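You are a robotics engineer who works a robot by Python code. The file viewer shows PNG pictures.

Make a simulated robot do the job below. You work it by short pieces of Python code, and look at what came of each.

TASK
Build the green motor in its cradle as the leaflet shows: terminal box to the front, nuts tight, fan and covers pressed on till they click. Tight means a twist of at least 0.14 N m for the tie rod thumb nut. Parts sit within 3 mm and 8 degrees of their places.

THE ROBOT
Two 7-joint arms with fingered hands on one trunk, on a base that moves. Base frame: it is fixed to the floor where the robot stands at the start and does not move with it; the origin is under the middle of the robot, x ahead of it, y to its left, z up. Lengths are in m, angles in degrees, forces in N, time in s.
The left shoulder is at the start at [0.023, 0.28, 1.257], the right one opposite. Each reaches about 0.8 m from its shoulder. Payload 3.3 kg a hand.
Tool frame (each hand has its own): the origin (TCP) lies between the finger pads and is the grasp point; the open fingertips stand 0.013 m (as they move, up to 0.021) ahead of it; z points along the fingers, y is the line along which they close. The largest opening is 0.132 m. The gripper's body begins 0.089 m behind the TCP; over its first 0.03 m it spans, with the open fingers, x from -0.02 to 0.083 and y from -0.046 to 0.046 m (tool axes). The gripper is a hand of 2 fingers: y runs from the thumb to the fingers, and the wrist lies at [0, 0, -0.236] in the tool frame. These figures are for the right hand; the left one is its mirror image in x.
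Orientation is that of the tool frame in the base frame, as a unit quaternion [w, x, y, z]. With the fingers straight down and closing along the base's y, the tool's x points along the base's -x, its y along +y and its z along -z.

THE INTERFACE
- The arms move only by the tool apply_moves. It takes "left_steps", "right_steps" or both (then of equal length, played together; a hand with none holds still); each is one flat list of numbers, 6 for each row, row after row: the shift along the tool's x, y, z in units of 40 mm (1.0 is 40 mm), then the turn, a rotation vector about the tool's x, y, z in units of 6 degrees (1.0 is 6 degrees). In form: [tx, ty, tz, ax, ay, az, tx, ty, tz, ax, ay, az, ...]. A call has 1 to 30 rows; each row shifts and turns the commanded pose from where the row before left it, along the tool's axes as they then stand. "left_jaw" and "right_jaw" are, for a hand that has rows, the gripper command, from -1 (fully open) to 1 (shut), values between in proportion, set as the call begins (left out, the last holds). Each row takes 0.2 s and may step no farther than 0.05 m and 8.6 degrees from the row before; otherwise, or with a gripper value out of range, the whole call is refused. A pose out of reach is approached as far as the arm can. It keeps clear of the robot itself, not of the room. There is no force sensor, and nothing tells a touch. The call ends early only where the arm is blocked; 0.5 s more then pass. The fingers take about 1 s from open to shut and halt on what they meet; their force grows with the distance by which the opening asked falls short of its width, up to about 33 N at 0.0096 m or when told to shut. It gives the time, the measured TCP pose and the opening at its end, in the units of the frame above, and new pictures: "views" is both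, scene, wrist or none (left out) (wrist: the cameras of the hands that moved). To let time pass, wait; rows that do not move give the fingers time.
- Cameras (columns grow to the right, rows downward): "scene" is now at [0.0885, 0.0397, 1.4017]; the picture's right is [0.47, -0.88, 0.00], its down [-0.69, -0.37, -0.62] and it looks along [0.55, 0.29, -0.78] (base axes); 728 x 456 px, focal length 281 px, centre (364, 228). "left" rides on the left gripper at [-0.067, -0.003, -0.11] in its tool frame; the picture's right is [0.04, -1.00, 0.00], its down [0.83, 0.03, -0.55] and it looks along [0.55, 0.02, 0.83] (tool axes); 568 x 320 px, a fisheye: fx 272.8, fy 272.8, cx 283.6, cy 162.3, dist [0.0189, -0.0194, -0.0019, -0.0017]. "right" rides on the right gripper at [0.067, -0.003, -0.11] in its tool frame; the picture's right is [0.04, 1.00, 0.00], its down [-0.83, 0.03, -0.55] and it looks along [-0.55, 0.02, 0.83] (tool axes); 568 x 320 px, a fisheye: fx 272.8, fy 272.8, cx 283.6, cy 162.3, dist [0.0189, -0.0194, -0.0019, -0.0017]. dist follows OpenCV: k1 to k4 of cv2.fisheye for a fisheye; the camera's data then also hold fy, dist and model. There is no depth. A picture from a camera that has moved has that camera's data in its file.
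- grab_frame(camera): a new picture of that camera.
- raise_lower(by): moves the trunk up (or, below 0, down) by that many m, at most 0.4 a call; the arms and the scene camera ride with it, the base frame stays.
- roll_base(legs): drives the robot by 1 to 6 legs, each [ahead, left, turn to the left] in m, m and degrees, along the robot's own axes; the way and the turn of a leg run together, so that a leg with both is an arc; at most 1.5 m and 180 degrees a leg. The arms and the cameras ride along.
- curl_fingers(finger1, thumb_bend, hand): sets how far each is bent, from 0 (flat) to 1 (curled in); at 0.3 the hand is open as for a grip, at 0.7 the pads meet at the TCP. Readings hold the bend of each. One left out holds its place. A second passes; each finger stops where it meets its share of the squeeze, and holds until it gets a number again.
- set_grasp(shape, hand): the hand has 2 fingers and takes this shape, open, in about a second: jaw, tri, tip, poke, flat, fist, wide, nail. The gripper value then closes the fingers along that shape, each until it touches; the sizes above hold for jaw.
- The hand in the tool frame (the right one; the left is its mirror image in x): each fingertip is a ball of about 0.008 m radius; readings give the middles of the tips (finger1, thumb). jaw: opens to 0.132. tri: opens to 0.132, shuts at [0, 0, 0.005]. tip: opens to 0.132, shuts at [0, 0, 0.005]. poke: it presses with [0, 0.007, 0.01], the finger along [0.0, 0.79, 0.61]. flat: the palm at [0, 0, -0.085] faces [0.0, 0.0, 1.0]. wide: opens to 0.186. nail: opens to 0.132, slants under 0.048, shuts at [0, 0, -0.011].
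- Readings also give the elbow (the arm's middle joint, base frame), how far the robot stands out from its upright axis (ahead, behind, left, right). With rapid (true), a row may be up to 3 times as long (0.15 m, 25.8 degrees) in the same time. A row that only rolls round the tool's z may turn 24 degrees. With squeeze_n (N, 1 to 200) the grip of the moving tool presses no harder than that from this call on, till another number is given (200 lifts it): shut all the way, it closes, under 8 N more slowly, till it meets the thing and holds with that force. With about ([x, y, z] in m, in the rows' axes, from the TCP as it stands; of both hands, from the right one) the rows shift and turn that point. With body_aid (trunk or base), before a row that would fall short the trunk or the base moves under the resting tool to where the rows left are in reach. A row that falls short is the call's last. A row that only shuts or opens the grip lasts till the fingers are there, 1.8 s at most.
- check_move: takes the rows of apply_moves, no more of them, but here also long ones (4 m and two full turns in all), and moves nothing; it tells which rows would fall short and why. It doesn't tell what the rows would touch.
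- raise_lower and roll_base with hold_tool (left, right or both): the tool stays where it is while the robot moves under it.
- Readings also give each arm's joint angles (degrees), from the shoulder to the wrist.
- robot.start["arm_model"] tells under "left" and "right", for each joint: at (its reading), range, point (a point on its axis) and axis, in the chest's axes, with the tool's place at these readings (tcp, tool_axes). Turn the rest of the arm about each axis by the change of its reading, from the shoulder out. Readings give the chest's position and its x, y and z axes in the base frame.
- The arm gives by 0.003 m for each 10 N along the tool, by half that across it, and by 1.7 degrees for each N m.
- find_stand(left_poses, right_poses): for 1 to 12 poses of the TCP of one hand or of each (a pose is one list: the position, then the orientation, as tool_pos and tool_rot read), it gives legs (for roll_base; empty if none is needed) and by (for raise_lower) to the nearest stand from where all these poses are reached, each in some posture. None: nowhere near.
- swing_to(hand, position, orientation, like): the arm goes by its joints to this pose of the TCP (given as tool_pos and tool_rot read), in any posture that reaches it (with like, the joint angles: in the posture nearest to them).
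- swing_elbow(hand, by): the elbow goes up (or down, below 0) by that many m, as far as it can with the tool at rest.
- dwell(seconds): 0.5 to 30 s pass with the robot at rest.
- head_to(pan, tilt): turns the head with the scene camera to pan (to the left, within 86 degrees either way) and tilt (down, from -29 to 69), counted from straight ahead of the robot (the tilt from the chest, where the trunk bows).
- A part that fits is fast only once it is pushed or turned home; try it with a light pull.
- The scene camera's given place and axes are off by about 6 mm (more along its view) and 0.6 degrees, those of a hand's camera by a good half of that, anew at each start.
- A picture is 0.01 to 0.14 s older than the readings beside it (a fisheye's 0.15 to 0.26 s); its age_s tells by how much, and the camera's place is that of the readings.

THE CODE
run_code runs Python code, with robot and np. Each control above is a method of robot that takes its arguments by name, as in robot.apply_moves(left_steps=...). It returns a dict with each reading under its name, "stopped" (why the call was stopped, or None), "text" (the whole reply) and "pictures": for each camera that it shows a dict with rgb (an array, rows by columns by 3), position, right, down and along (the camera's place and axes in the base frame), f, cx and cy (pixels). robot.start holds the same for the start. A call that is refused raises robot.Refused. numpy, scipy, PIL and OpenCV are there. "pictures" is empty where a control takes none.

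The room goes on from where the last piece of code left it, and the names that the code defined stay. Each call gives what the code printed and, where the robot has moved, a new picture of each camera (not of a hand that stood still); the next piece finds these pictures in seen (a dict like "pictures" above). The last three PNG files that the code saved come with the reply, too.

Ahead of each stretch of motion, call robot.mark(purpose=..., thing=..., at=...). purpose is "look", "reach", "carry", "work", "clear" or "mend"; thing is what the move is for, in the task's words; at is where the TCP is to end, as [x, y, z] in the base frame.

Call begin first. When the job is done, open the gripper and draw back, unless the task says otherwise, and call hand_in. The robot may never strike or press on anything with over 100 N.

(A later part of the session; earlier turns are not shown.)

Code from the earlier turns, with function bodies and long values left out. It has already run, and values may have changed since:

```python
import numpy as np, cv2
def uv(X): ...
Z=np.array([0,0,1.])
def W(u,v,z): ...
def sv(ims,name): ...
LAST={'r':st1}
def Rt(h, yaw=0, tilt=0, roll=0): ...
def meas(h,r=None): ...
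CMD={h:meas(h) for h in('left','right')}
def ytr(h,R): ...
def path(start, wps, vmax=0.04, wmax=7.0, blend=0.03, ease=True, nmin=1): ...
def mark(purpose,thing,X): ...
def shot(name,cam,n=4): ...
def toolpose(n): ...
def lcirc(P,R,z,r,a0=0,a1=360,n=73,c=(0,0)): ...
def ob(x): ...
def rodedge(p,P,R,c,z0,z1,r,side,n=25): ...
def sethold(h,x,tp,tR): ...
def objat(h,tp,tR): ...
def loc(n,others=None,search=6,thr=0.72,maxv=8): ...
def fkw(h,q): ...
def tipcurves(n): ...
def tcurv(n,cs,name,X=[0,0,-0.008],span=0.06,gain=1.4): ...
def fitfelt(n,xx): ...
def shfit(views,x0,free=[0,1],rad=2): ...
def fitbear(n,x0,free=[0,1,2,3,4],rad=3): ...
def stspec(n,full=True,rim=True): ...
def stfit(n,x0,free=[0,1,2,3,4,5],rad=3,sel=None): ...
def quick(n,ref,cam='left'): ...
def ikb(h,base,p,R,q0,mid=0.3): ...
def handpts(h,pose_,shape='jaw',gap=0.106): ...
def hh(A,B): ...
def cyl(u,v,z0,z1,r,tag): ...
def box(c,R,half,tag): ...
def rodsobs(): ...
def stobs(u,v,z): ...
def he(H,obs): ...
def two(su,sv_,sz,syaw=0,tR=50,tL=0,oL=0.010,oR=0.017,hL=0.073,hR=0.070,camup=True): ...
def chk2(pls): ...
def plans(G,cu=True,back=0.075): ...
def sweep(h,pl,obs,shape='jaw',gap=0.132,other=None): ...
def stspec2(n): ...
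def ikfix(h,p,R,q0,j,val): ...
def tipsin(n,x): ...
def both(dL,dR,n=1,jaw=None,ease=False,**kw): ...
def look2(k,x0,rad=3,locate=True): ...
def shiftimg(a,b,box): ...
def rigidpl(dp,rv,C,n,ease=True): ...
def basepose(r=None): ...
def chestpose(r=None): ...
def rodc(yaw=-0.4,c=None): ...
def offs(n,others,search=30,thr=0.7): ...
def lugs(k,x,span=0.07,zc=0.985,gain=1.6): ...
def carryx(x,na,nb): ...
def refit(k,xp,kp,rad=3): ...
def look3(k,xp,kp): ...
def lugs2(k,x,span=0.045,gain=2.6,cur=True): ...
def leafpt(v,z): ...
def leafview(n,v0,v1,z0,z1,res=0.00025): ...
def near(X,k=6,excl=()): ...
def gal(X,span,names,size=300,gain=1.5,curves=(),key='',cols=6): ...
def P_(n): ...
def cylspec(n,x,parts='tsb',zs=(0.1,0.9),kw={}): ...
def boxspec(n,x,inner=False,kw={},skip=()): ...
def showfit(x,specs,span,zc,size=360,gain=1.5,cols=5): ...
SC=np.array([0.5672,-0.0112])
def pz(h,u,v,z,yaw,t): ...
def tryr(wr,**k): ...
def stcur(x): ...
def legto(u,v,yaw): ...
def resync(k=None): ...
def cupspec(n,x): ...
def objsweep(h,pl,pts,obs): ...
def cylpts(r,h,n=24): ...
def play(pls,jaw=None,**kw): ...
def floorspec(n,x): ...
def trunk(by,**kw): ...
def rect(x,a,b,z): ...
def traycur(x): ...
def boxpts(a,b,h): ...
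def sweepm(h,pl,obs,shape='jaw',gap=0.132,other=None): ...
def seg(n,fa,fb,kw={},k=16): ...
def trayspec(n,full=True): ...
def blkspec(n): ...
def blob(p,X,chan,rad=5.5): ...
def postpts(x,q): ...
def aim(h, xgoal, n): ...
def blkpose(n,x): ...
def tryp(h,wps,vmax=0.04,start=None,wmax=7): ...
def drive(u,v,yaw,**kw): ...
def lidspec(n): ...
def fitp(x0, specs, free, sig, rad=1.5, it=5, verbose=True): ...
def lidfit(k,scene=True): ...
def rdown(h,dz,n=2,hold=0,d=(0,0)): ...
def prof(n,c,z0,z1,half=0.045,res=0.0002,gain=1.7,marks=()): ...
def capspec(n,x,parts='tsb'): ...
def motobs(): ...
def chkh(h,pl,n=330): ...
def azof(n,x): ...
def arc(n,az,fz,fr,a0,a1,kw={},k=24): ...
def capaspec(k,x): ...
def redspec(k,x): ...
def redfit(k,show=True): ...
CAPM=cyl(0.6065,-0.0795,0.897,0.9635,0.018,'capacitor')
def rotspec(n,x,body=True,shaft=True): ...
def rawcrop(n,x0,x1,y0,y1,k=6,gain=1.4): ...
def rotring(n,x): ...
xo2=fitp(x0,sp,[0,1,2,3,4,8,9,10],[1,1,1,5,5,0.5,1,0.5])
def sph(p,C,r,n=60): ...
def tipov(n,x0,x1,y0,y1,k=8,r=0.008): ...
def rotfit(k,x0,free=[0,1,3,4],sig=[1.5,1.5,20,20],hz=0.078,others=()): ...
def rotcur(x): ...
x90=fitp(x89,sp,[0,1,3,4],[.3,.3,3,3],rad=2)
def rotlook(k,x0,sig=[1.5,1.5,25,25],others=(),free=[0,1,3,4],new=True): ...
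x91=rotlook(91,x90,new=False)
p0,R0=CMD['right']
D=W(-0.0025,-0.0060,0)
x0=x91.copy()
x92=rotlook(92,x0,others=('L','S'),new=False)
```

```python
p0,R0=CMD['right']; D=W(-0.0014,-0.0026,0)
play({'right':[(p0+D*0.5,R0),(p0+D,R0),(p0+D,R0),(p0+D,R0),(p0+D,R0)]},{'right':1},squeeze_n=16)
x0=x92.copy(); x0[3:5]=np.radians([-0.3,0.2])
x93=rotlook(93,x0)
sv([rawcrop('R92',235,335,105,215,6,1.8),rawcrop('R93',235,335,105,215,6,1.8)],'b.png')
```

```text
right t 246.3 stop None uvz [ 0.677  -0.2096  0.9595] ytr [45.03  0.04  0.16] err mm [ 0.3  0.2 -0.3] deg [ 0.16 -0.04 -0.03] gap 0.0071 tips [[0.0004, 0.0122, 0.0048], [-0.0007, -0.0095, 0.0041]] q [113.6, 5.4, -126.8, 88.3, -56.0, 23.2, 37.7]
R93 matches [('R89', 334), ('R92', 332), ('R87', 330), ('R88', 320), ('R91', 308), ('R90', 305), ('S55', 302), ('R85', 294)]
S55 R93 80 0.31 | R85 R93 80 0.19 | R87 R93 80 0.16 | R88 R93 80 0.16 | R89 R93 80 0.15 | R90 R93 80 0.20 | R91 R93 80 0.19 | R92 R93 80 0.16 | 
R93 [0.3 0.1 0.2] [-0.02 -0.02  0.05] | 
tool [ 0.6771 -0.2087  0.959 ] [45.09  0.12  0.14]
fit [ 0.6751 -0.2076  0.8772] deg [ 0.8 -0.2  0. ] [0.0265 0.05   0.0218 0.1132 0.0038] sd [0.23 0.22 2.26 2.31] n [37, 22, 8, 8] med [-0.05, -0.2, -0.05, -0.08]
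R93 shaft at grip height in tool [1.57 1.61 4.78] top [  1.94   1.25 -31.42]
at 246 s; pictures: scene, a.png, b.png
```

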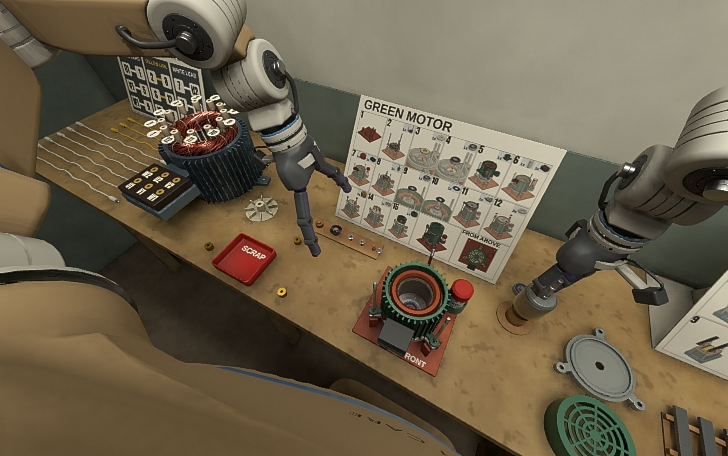

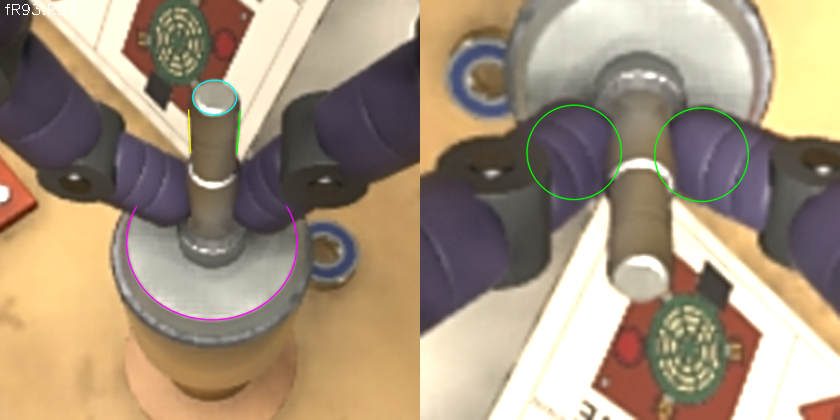

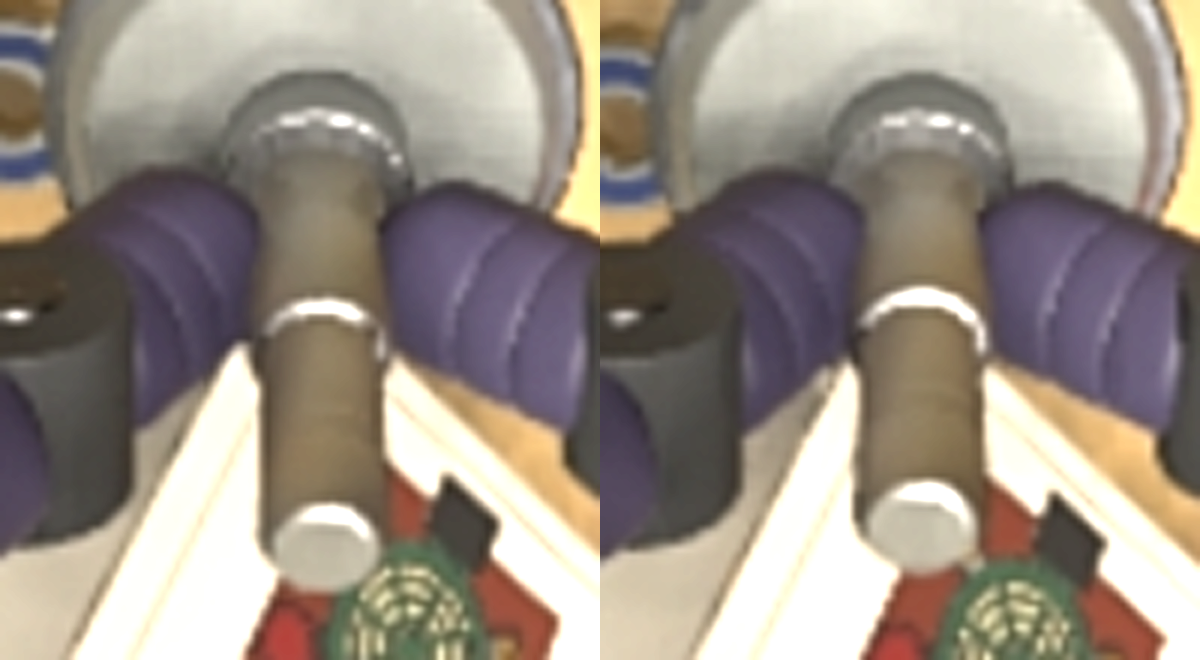

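```python
p0,R0=CMD['right']; D=W(0.0003,0.0010,0.010)
mark('carry','rotor',p0+D)
play({'right':[(p0,R0)]*2+[(p0+D*s,R0) for s in (0.15,0.4,0.7,1,1,1)]},{'right':1},squeeze_n=22)
x0=x93.copy(); x0[2]+=0.0062; x0[3:5]=0; x0[1]+=0.0003
x94=rotlook(94,x0,sig=[1.5,1.5,1.5,25,25],free=[0,1,2,3,4])
sv([rawcrop('R93',235,335,105,215,6,1.8),rawcrop('R94',235,335,105,215,6,1.8)],'b.png')
```

```text
right t 248.4 stop None uvz [ 0.677  -0.2079  0.9694] ytr [45.03  0.04  0.16] err mm [ 0.   0.9 -0.4] deg [ 0.16 -0.04 -0.03] gap 0.0066 tips [[0.0004, 0.0122, 0.0048], [-0.0002, -0.0089, 0.004]] q [114.8, 5.5, -126.1, 88.6, -56.8, 24.3, 37.8]
R94 matches [('R93', 345), ('R87', 344), ('R89', 329), ('R88', 325), ('R92', 322), ('R90', 315), ('R91', 313), ('S55', 305)]
S55 R94 80 0.31 | R87 R94 80 0.19 | R88 R94 80 0.16 | R89 R94 80 0.19 | R90 R94 80 0.18 | R91 R94 80 0.18 | R92 R94 80 0.14 | R93 R94 80 0.16 | 
R94 [ 0.5 -0.7 -0.1] [0.03 0.06 0.01] | 
tool [ 0.6761 -0.2078  0.969 ] [45.11  0.09  0.15]
fit [ 0.6747 -0.2075  0.8859] deg [ 0.11 -0.56  0.  ] [0.0265 0.05   0.0218 0.1132 0.0038] sd [0.24 0.22 0.44 3.42 3.82] n [38, 22, 7, 8] med [-0.04, -0.07, -0.29, 0.1]
R94 shaft at grip height in tool [1.48 1.6  6.07] top [  1.73   1.71 -30.13]
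at 248 s; pictures: scene, right, a.png, b.png
```

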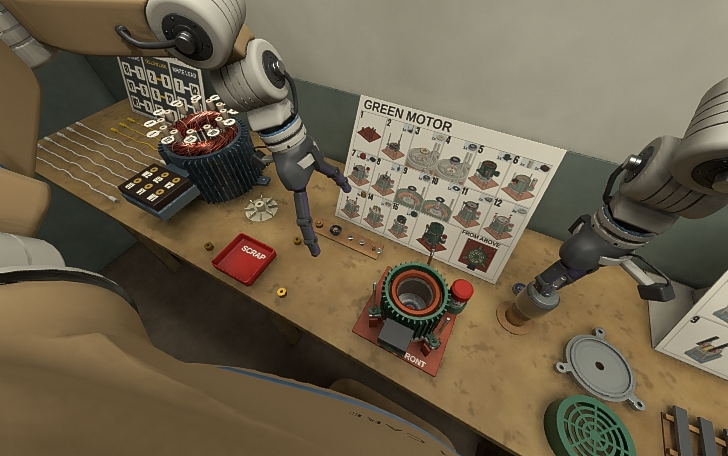

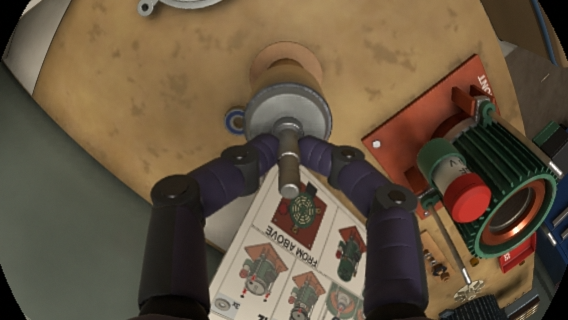

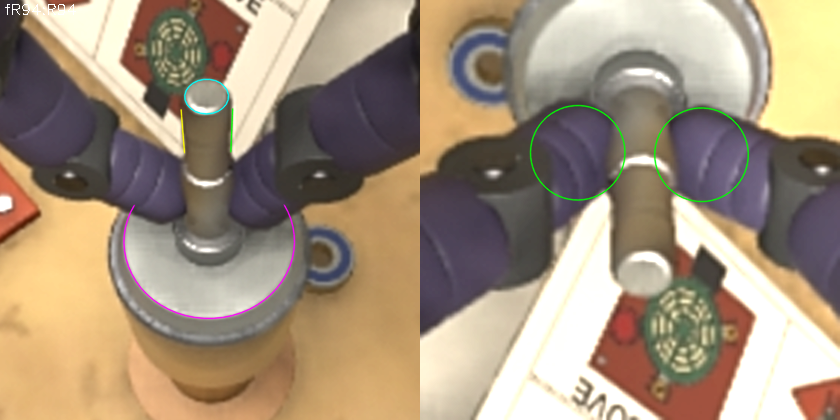

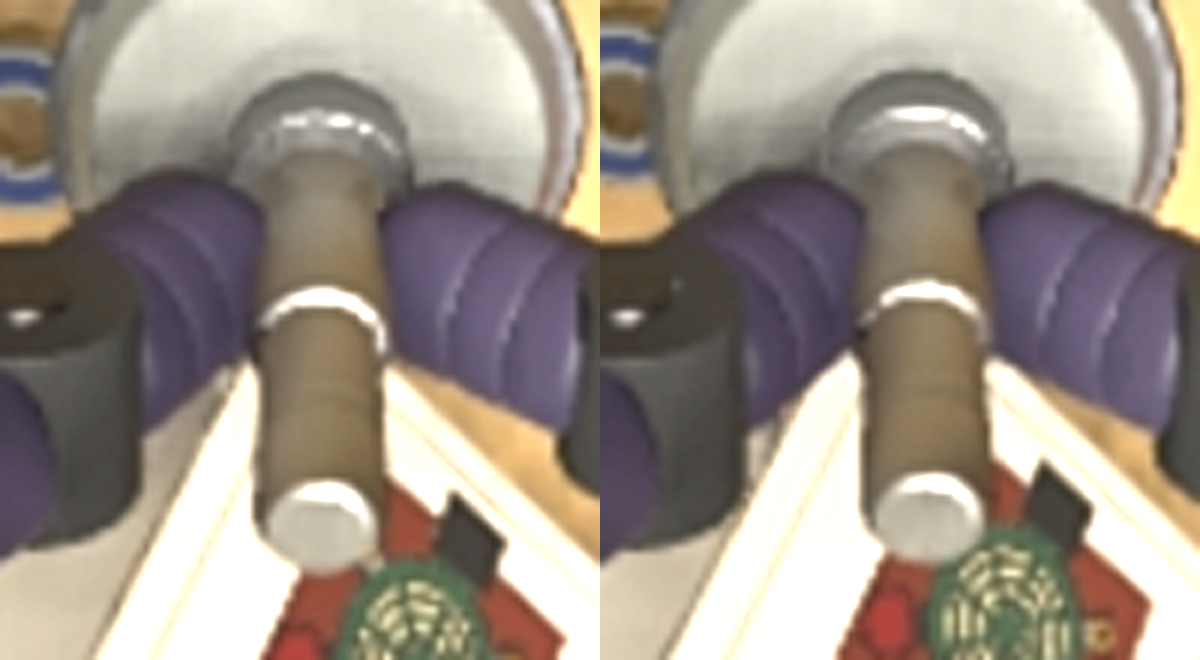

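```python
p0,R0=CMD['right']; D=W(0.0,0.0,0.012)
mark('carry','rotor',p0+D)
play({'right':[(p0+D*s,R0) for s in (0.1,0.25,0.4,0.55,0.7,0.85,0.95,1)]})
x0=x94.copy(); x0[2]+=0.012
x95=rotlook(95,x0,sig=[1.5,1.5,1.5,25,25],free=[0,1,2,3,4],others=('L','S'))
sv([rawcrop('R94',235,335,105,215,6,1.8),rawcrop('R95',235,335,105,215,6,1.8)],'b.png')
sv([gal(W(0.676,-0.207,0.89),0.15,['S95','L95'],size=600)],'c.png')
```

```text
right t 250.2 stop None uvz [ 0.6771 -0.2077  0.9815] ytr [45.03  0.04  0.16] err mm [ 0.1  1.1 -0.3] deg [ 0.16 -0.04 -0.03] gap 0.0066 tips [[0.0004, 0.0122, 0.0048], [-0.0002, -0.0089, 0.004]] q [116.4, 5.8, -125.4, 88.9, -57.8, 25.7, 37.6]
R95 matches [('R87', 372), ('R88', 352), ('R94', 335), ('R93', 334), ('R92', 326), ('R91', 323), ('R90', 319), ('R89', 318)]
R87 R95 80 0.18 | R88 R95 80 0.19 | R89 R95 80 0.20 | R90 R95 80 0.18 | R91 R95 80 0.23 | R92 R95 80 0.19 | R93 R95 80 0.18 | R94 R95 80 0.16 | 
R95 [-0.8 -0.4  1.1] [-0.01  0.09  0.06] | 
tool [ 0.6774 -0.2083  0.9807] [45.12  0.05  0.1 ]
L95 matches [('L92', 114), ('L88', 113), ('L89', 109), ('L85', 108), ('S2', 79), ('S1', 78), ('S8', 74), ('R1', 72)]
S1 L95 78 0.43 | R1 L95 72 0.42 | S2 L95 79 0.42 | S8 L95 74 0.48 | L85 L95 80 0.16 | L88 L95 80 0.09 | L89 L95 80 0.07 | L92 L95 80 0.09 | 
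L95 [ 0.3 -0.3 -1.1] [-0.19  0.09  0.15] | 
tool [0.5998 0.1694 1.0208] [-79.88  19.84   0.17]
S95 matches [('S88', 773), ('S85', 764), ('S92', 751), ('S89', 746), ('S77', 651), ('S61', 586), ('S55', 560), ('S52', 525)]
S52 S95 80 0.18 | S55 S95 80 0.23 | S61 S95 80 0.20 | S77 S95 80 0.13 | S85 S95 80 0.21 | S88 S95 80 0.15 | S89 S95 80 0.11 | S92 S95 80 0.10 | 
S95 [-0.  -0.  -0.2] [-0.   -0.02  0.01] | 
fit [ 0.6756 -0.2081  0.8977] deg [ 0.3  -0.44  0.  ] [0.0265 0.05   0.0218 0.1132 0.0038] sd [0.18 0.16 0.4  2.89 3.  ] n [39, 22, 7, 8, 14, 14, 14, 14] med [-0.06, -0.19, -0.04, 0.04, 0.3, -0.2, -0.17, 0.07]
R95 shaft at grip height in tool [1.77 1.61 5.97] top [  2.07   1.61 -30.23]
at 250 s; pictures: scene, right, a.png, b.png, c.png
```

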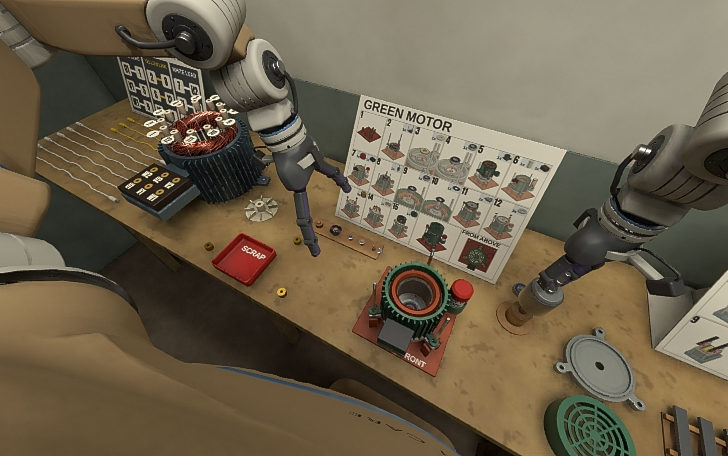

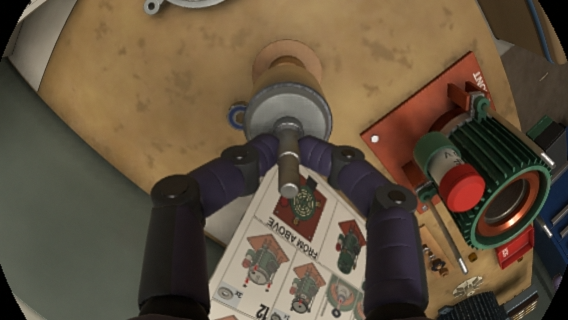

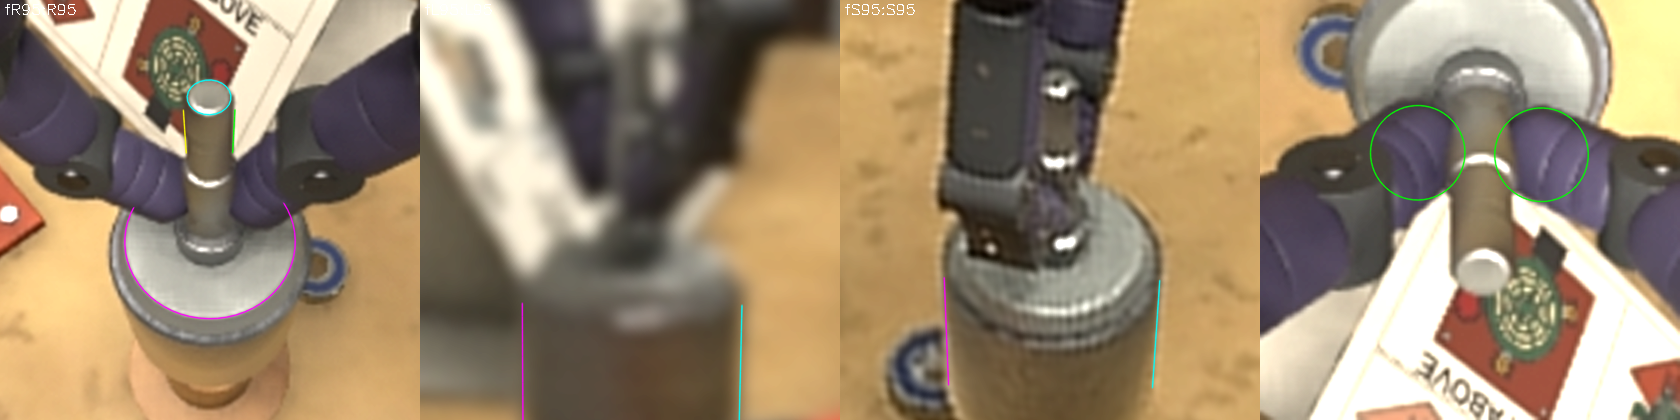

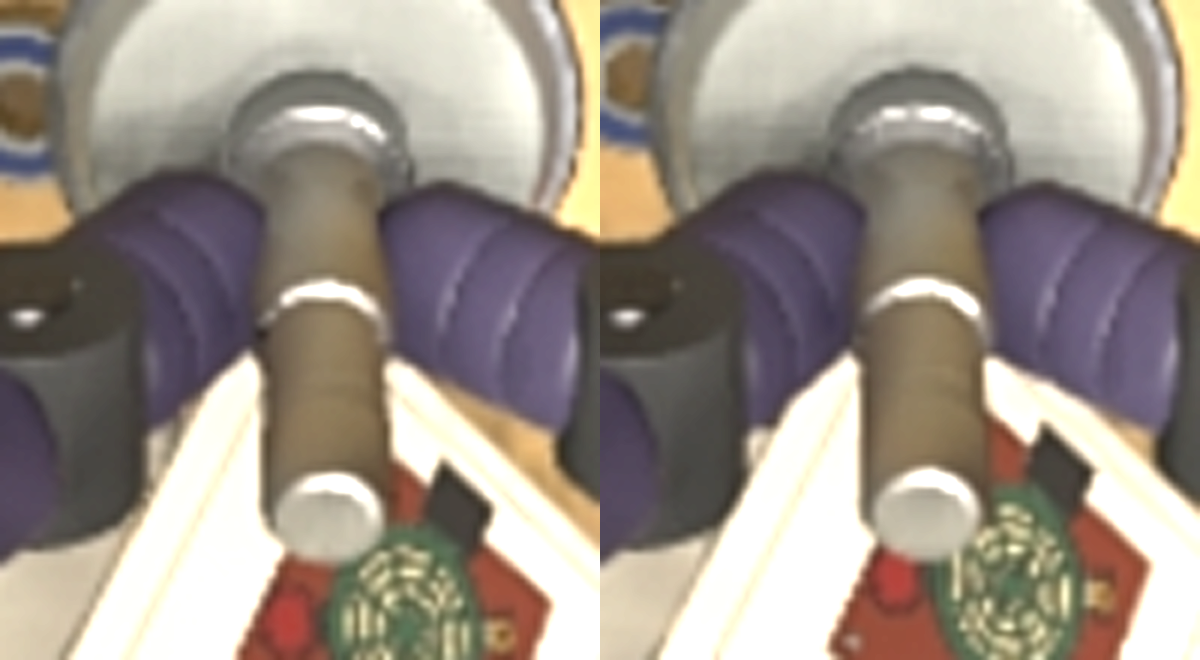

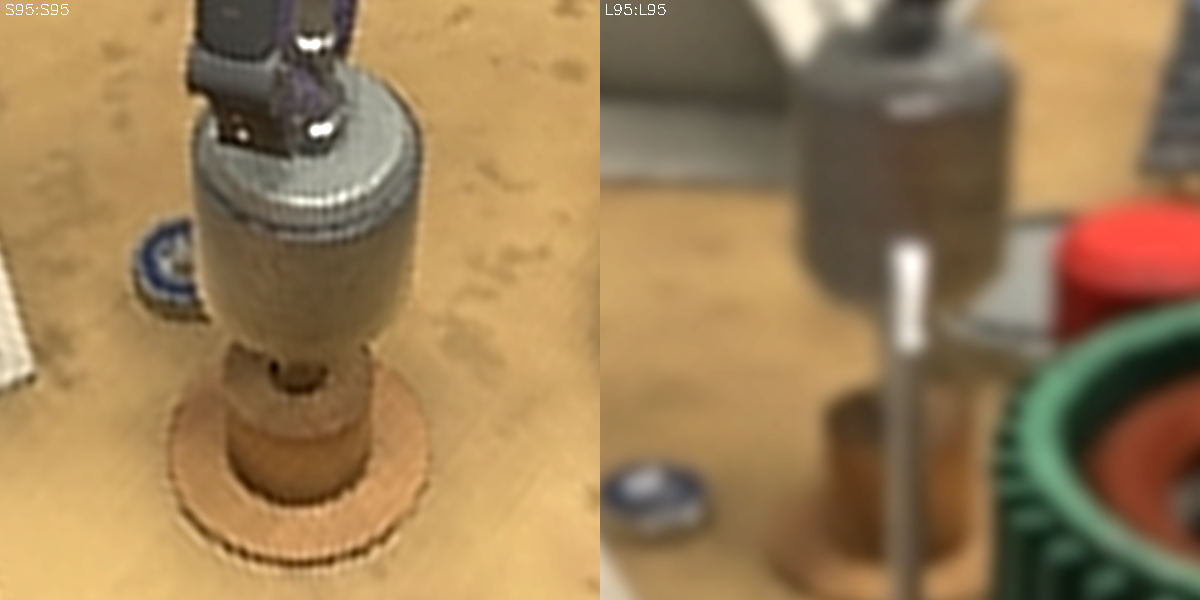

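```python
tp,tR=toolpose('R95'); sethold('right',x95,tp,tR)
R0=CMD['right'][1]; p0=CMD['right'][0]
xg=np.r_[SC[0],SC[1],1.030,0,0,0]
off=W(x95[0],x95[1],x95[2])-p0   # object - commanded
offv=ob(x95)[0]-tp
print(offv, uv(offv))
pg=W(SC[0],SC[1],1.118)-offv*np.array([1,1,0])
wps=[(p0+W(0,0,0.06),R0),(W(0.668,-0.19,1.118),R0),(pg,R0)]
pl,ok=tryp('right',wps,vmax=0.02)
pl2,ok=tryp('right',wps+[(pg-W(0,0,0.145),R0)],vmax=0.04)
print([np.round(uv(p),3).tolist() for p,_ in pl])
```

```text
[-0.0018 -0.0002 -0.083 ] [-0.0018  0.0003 -0.083 ]
19 right hand would fall short: row 15, 16, 17, 18, 19 (row 15: the arm would meet the robot's body; short by 0.014 m and 0.0 degrees; no clear posture reaches the last pose from here; it does with the base 0.071 m ahead and 0.071 to
14 right hand would fall short: row 8, 9, 10 (row 8: the arm would meet the robot's body; short by 0.02 m and 0.0 degrees; no clear posture reaches the last pose from here; it does with the base 0.071 m ahead and 0.071 to the left; i
[[0.677, -0.209, 0.992], [0.677, -0.209, 1.011], [0.677, -0.208, 1.03], [0.676, -0.206, 1.05], [0.674, -0.202, 1.069], [0.672, -0.198, 1.087], [0.668, -0.191, 1.104], [0.663, -0.181, 1.114], [0.655, -0.167, 1.118], [0.646, -0.15, 1.118], [0.636, -0.133, 1.118], [0.627, -0.115, 1.118], [0.617, -0.098, 1.118], [0.608, -0.081, 1.118], [0.598, -0.064, 1.118], [0.589, -0.047, 1.118], [0.579, -0.03, 1.118], [0.572, -0.017, 1.118], [0.569, -0.011, 1.118]]
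at 250 s; pictures: scene
```

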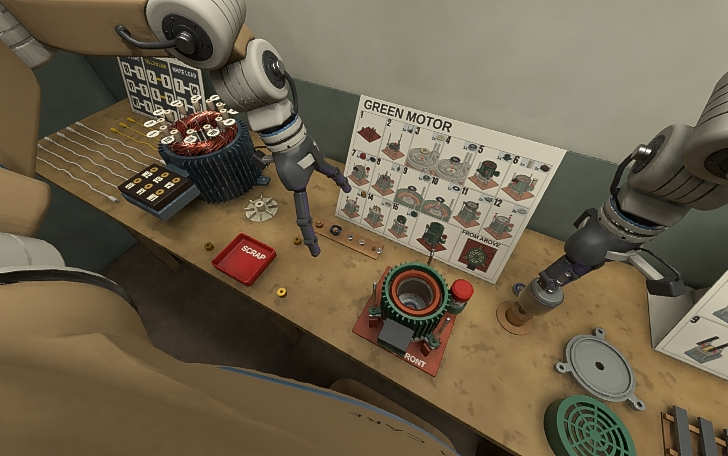

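```python
print(LAST['r']['trunk travel left (down, up)'],LAST['r']['stands out'])
for du,dv in [(0,0.06),(0,0.08),(0,0.10),(0,0.12),(-0.04,0.06),(-0.04,0.08),(0.02,0.10)]:
    for yaw in (45,25,65):
        Rr=Rt('right',yaw,0); g=W(SC[0]-du,SC[1]-dv,1.118)
        wps=[(p0+W(0,0,0.06),R0),(W(0.668,-0.19,1.118),R0),(g,Rr),(g-W(0,0,0.145),Rr)]
        print(du,dv,yaw,end=' '); pl=path(CMD['right'],wps,vmax=0.02,blend=0.001); chkh('right',pl,120)
```

```text
[-0.538, 0.223] [0.469, 0.307, 0.574, 0.351]
0 0.06 45 24 every row is in reach
0 0.06 25 24 every row is in reach
0 0.06 65 24 every row is in reach
0 0.08 45 23 every row is in reach
0 0.08 25 23 every row is in reach
0 0.08 65 23 every row is in reach
0 0.1 45 22 every row is in reach
0 0.1 25 22 every row is in reach
0 0.1 65 22 every row is in reach
0 0.12 45 22 every row is in reach
0 0.12 25 22 every row is in reach
0 0.12 65 22 every row is in reach
-0.04 0.06 45 23 right hand would fall short: row 15 (row 15: the arm would meet the robot's body; short by 0.01 m and 0.0 degrees; anoth
-0.04 0.06 25 23 right hand would fall short: row 15 (row 15: the arm would meet the robot's body; short by 0.011 m and 1.0 degrees; anot
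-0.04 0.06 65 23 right hand would fall short: row 15 (row 15: the arm would meet the robot's body; short by 0.009 m and 1.0 degrees; anot
-0.04 0.08 45 22 every row is in reach
-0.04 0.08 25 22 every row is in reach
-0.04 0.08 65 22 every row is in reach
0.02 0.1 45 23 every row is in reach
0.02 0.1 25 23 every row is in reach
0.02 0.1 65 23 every row is in reach
at 250 s; pictures: scene
```

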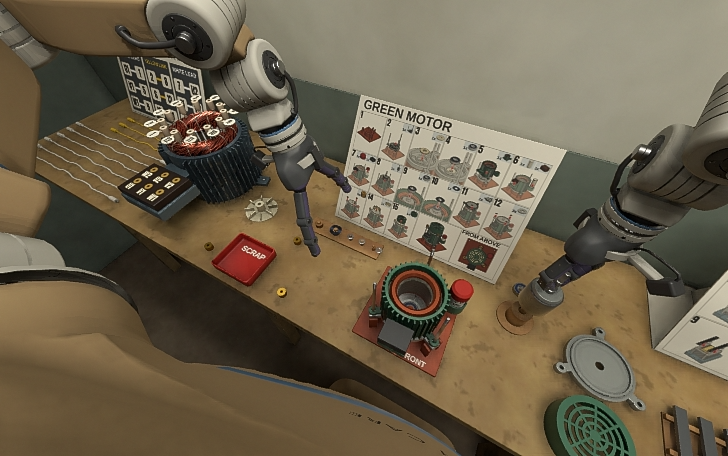

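```python
p0,R0=CMD['right']
mark('carry','rotor',W(SC[0],SC[1],1.118))
play({'right':[(p0+W(0,0,dz),R0) for dz in (0.003,0.009,0.018,0.028,0.038,0.046,0.050)]})
r=drive(0.251,-0.005,0.1,hold_tool='left')
robot.dwell(seconds=0.5); 
x0=objat('right',*meas('right')); x0=np.r_[x0,xo2[6:]]
print(x0)
LAST['r']=robot.dwell(seconds=0.5) if False else LAST['r']
x96=rotlook(96,x0,sig=[2,2,2,25,25],free=[0,1,2,3,4],others=('L','S'))
sv([rawcrop('R95',235,335,105,215,6,1.8),rawcrop('R96',235,335,105,215,6,1.8)],'b.png')
```

```text
right t 252.1 stop None uvz [ 0.6797 -0.2087  1.0319] ytr [45.03  0.04  0.16] err mm [2.7 0.1 0.1] deg [ 0.16 -0.04 -0.03] gap 0.0066 tips [[0.0004, 0.0122, 0.0048], [-0.0002, -0.0089, 0.004]] q [122.4, 6.3, -123.1, 88.2, -61.7, 31.8, 35.9]
[[3.753385017338698e-05, 0.07148827485987445, 0.0]] None [ 0.2545 -0.0073  0.    ] 0.1999999999999993 [0.2562, 0.058, 1.2538]
left [0.6001 0.1667 1.02  ] [-79.78  19.58  -0.01] [111.8, 43.1, -104.2, 124.1, -61.7, 11.8, 4.4]
right [ 0.6781 -0.1399  1.0327] [45.03  0.04  0.16] [122.4, 6.3, -123.0, 88.3, -61.7, 31.8, 36.0]
[ 0.6763 -0.1397  0.9497  0.0044 -0.0083 -0.0014  0.0265  0.05    0.0218  0.1132  0.0038]
R96 matches [('S77', 273), ('S61', 269), ('S55', 259), ('S56', 256), ('S58', 254), ('S59', 250), ('S57', 244), ('S21', 241)]
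S21 R96 80 0.36 | S55 R96 80 0.30 | S56 R96 80 0.34 | S57 R96 80 0.31 | S58 R96 80 0.30 | S59 R96 80 0.36 | S61 R96 80 0.32 | S77 R96 80 0.40 | 
R96 [1.  0.4 0.7] [ 0.    0.01 -0.03] | 
tool [ 0.6777 -0.1383  1.0322] [45.08  0.06  0.15]
L96 matches [('L95', 114), ('L92', 109), ('L88', 108), ('L89', 105), ('L85', 104), ('S2', 82), ('S1', 78), ('R1', 72)]
S1 L96 78 0.44 | R1 L96 72 0.40 | S2 L96 80 0.41 | L85 L96 80 0.23 | L88 L96 80 0.20 | L89 L96 80 0.19 | L92 L96 80 0.20 | L95 L96 80 0.19 | 
L96 [-0.1 -0.6 -1.6] [-0.21  0.05  0.16] | 
tool [0.6    0.1679 1.0209] [-79.88  19.84   0.13]
S96 matches [('S77', 615), ('S61', 594), ('S55', 568), ('S88', 559), ('S85', 557), ('S95', 544), ('S92', 534), ('S89', 534)]
S55 S96 80 0.19 | S61 S96 80 0.16 | S77 S96 80 0.21 | S85 S96 80 0.17 | S88 S96 80 0.18 | S89 S96 80 0.20 | S92 S96 80 0.19 | S95 S96 80 0.19 | 
S96 [0.  0.4 0. ] [ 0.01 -0.02 -0.  ] | 
fit [ 0.6765 -0.1388  0.9494] deg [ 0.02 -0.92 -0.08] [0.0265 0.05   0.0218 0.1132 0.0038] sd [0.17 0.17 0.4  2.98 2.81] n [38, 22, 8, 8, 9, 14, 14, 12] med [-0.04, -0.17, 0.08, -0.02, 0.96, -0.23, 0.06, 0.19]
R96 shaft at grip height in tool [2.17 1.38 5.81] top [  2.56   1.69 -30.39]
at 255 s; pictures: scene, right, a.png, b.png
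```

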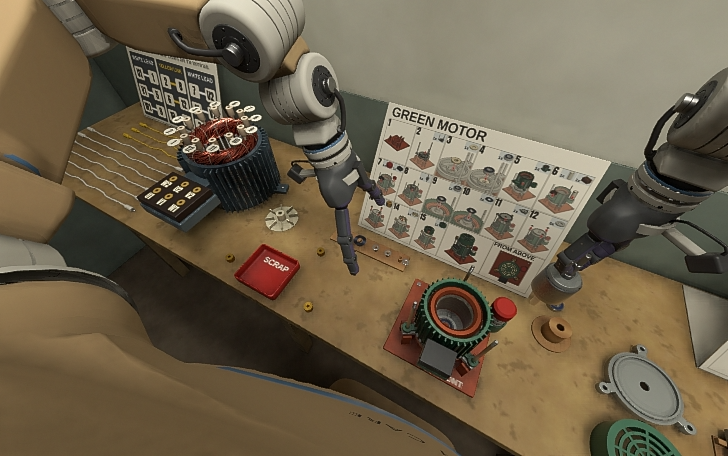

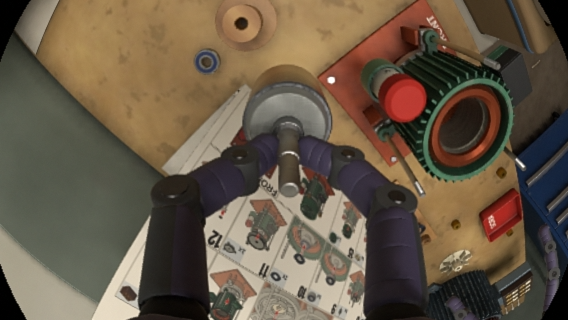

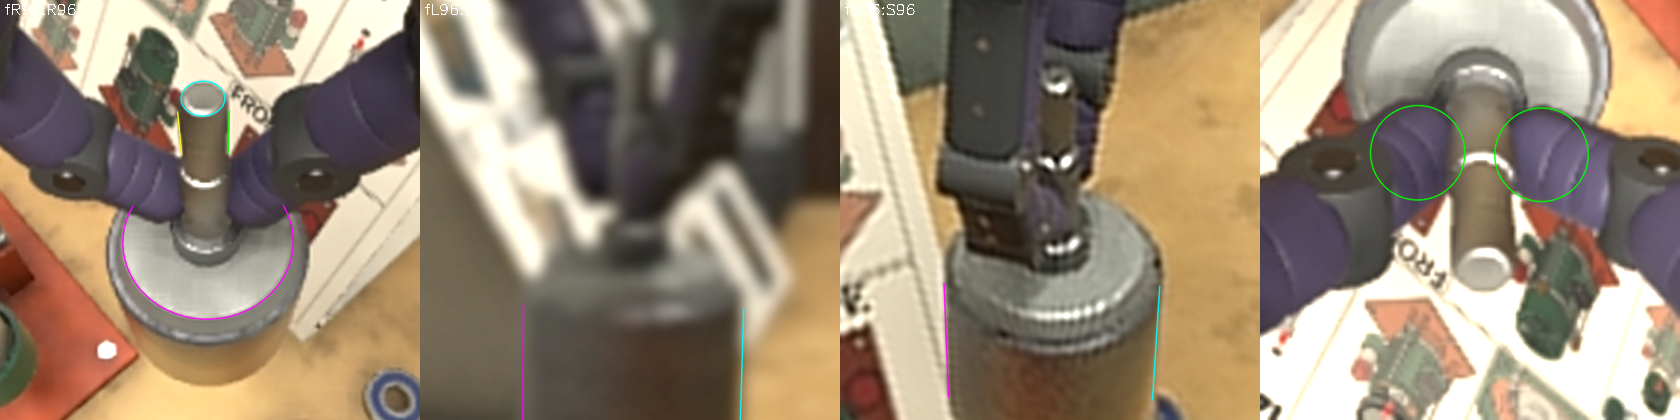

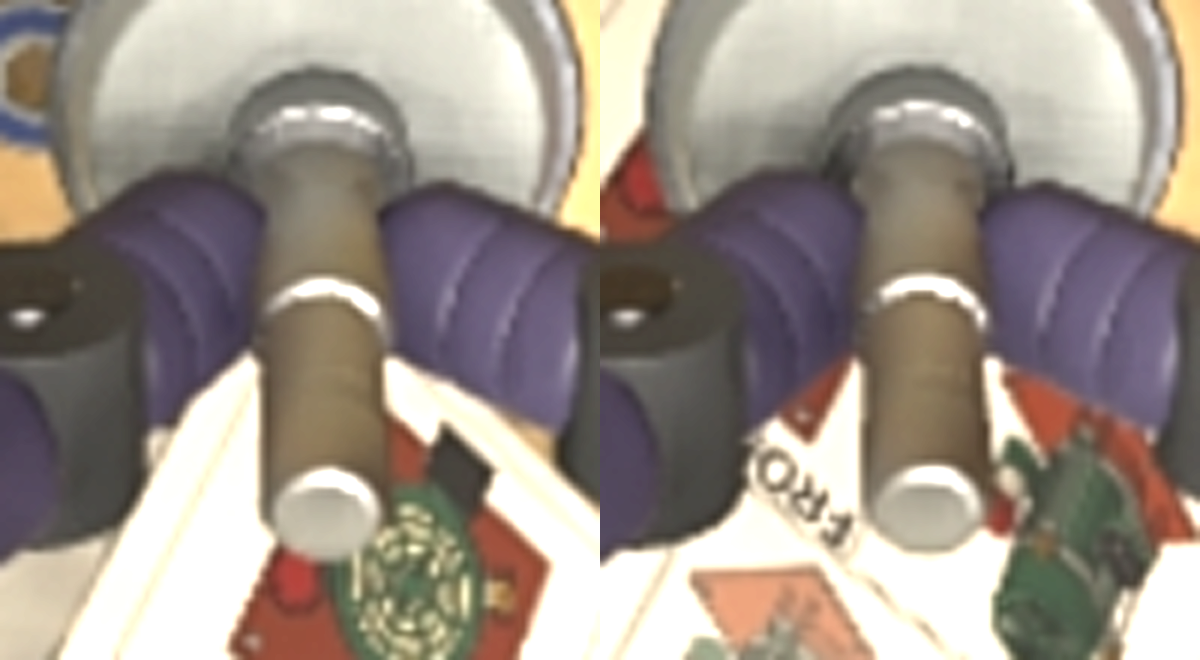

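```python
P,R=ob(x96)
cv=[lcirc(P,R,0,0.0265),lcirc(P,R,-0.007,0.0218),lcirc(P,R,-0.016,0.0087),lcirc(P,R,-0.04,0.00575),lcirc(P,R,-0.05,0.00575)]
sv([np.vstack([gal(P+Z*-0.01,0.13,['S96','L96'],size=520),gal(P+Z*-0.01,0.13,['S96','L96'],size=520,curves=cv)])],'a.png')
```

```text
at 255 s; pictures: a.png
```

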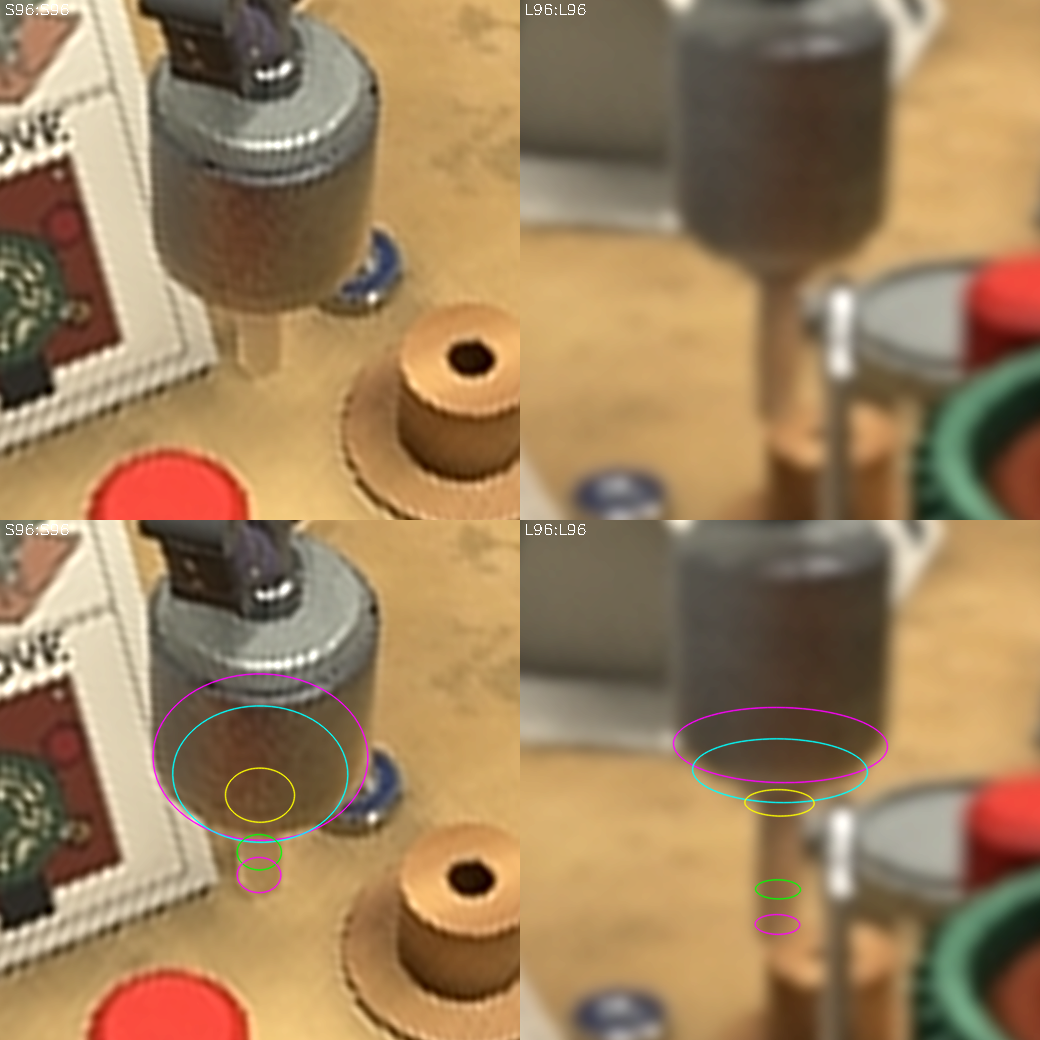

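```python
tp,tR=toolpose('R96'); sethold('right',x96,tp,tR)
xg=np.r_[SC[0],SC[1],0.999,0,np.radians(-0.2),x96[5]]
g,Rg=aim('right',xg,'R96'); print(uv(g),ytr('right',Rg))
u0=uv(tp)
wps=[(W(u0[0]-0.004,u0[1]+0.005,1.113),Rg),(W(uv(g)[0],uv(g)[1],1.113),Rg),(g,Rg)]
pl=path(CMD['right'],wps,vmax=0.022,blend=0.025)
pts=np.vstack([cylpts(0.0265,-0.004,0.05) if False else np.array([[0.0265*np.cos(a),0.0265*np.sin(a),z] for a in np.linspace(0,6.28,24) for z in (-0.005,0.02)]),np.array([[0.00575*np.cos(a),0.00575*np.sin(a),z] for a in np.linspace(0,6.28,12) for z in (-0.052,-0.03)])])
objsweep('right',pl[:-3],pts,motobs()+rodsobs()+[CAPM] if isinstance(CAPM,tuple) else motobs()+rodsobs()+CAPM)
ok=chkh('right',pl); print([np.round(uv(p),3).tolist() for p,_ in pl])
```

```text
[ 0.5695 -0.0106  1.0818] [45.09 -0.46 -0.35]
held clearance mm [(14.7, 'capacitor', 7), (18.2, 'stator', 10), (44.5, 'rod0', 9), (52.5, 'rod240', 10), (55.6, 'cup', 0)]
14 every row is in reach
[[0.677, -0.138, 1.043], [0.676, -0.136, 1.065], [0.675, -0.135, 1.086], [0.672, -0.131, 1.104], [0.663, -0.12, 1.112], [0.649, -0.104, 1.113], [0.635, -0.088, 1.113], [0.621, -0.071, 1.113], [0.607, -0.055, 1.113], [0.593, -0.038, 1.113], [0.579, -0.022, 1.113], [0.57, -0.011, 1.105], [0.57, -0.011, 1.089], [0.57, -0.011, 1.082]]
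at 255 s; pictures: scene
```

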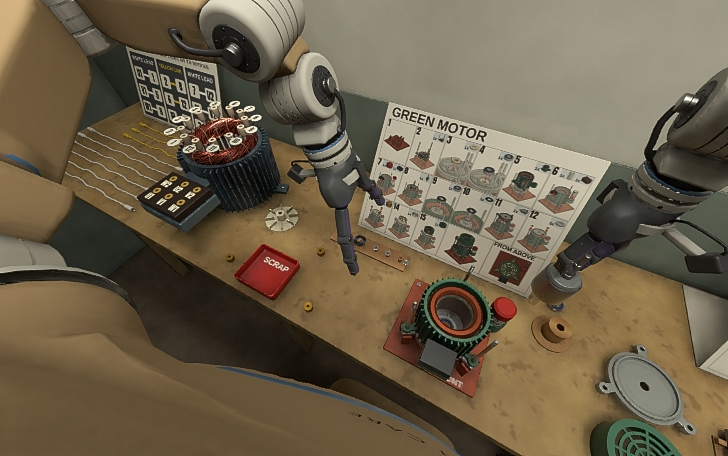

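```python
mark('carry','rotor',g)
pl=[(CMD['right'][0]+Z*0.004,pl[0][1])]+pl+[pl[-1]]
play({'right':pl})
shot('R97','right',8); loc('R97'); shot('L97','left',10); loc('L97'); shot('S97','scene',8); loc('S97')
x0=np.r_[objat('right',*toolpose('R97')),xo2[6:]]
def lowshaft(n,z0=-0.045,z1=-0.018): 
    p=P_(n); return [(n,lambda x,s=s:rodedge(p,*ob(x),(0,0),z0,z1,0.00575,s,10),{}) for s in(1,-1)]
sp=rotring('R97',x0)+rotspec('R97',x0,False,True)[1::2]+rotspec('R97',x0,True,False)+rotspec('L97',x0,True,False)+rotspec('S97',x0,True,False)+lowshaft('L97',-0.04)
x97=fitp(x0,sp,[0,1,2,3,4],[1.5,1.5,1,20,20],rad=2); print(x0[:5])
tp,tR=toolpose('R97'); P,R=ob(x97); print('grip',np.round(tR.inv().apply(P+R.apply([0,0,0.077])-tp)*1e3,2),'tip',uv(P+R.apply([0,0,-0.052])))
sv([showfit(x97,sp,0.17,0.02,size=560,cols=3)],'a.png')
sv([rawcrop('R96',235,335,105,215,6,1.8),rawcrop('R97',235,335,105,215,6,1.8)],'b.png')
```

```text
right t 258.1 stop None uvz [ 0.5691 -0.0104  1.081 ] ytr [45.03 -0.4  -0.23] err mm [-0.4  0.2 -0.8] deg [ 0.12 -0.06  0.05] gap 0.0065 tips [[0.0004, 0.0122, 0.0048], [-0.0002, -0.0089, 0.004]] q [128.4, -8.4, -103.9, 93.5, -67.2, 36.1, 59.7]
R97 matches [('S57', 314), ('S77', 265), ('S55', 255), ('S61', 251), ('S52', 246), ('S56', 241), ('S58', 238), ('S21', 237)]
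S21 R97 80 0.31 | S52 R97 80 0.31 | S55 R97 80 0.28 | S56 R97 80 0.30 | S57 R97 80 0.32 | S58 R97 80 0.28 | S61 R97 80 0.24 | S77 R97 80 0.30 | 
R97 [ 0.5  1.8 -3.3] [0.08 0.05 0.01] | 
tool [ 0.5686 -0.0103  1.085 ] [45.04 -0.41 -0.24]
L97 matches [('L95', 114), ('L88', 111), ('L92', 110), ('L96', 108), ('L89', 108), ('L85', 105), ('S1', 83), ('S2', 82)]
S1 L97 80 0.44 | S2 L97 80 0.43 | L85 L97 80 0.27 | L88 L97 80 0.25 | L89 L97 80 0.24 | L92 L97 80 0.22 | L95 L97 80 0.22 | L96 L97 80 0.15 | 
L97 [ 0.2 -0.1 -0.9] [-0.15  0.07  0.17] | 
tool [0.6001 0.1676 1.0209] [-79.88  19.79   0.16]
S97 matches [('S96', 729), ('S77', 614), ('S61', 586), ('S88', 583), ('S85', 579), ('S95', 560), ('S55', 553), ('S92', 549)]
S55 S97 80 0.18 | S61 S97 80 0.23 | S77 S97 80 0.15 | S85 S97 80 0.18 | S88 S97 80 0.17 | S92 S97 80 0.17 | S95 S97 80 0.17 | S96 S97 80 0.13 | 
S97 [0.1 0.2 0.2] [-0.01 -0.01  0.01] | 
fit [ 0.5662 -0.0111  1.0021] deg [-0.06 -0.28 -0.13] [0.0265 0.05   0.0218 0.1132 0.0038] sd [0.08 0.1  0.35 2.25 1.68] n [37, 20, 8, 8, 7, 12, 1, 12, 13, 14, 9, 9] med [0.04, -0.1, 0.06, -0.02, -0.75, 0.04, -0.99, -0.5, -0.4, 0.11, -0.0, 0.25]
[ 0.5665 -0.0109  1.0022 -0.0007 -0.0055]
grip [2.43 1.35 5.97] tip [ 0.5665 -0.0112  0.9501]
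at 258 s; pictures: scene, right, a.png, b.png
```

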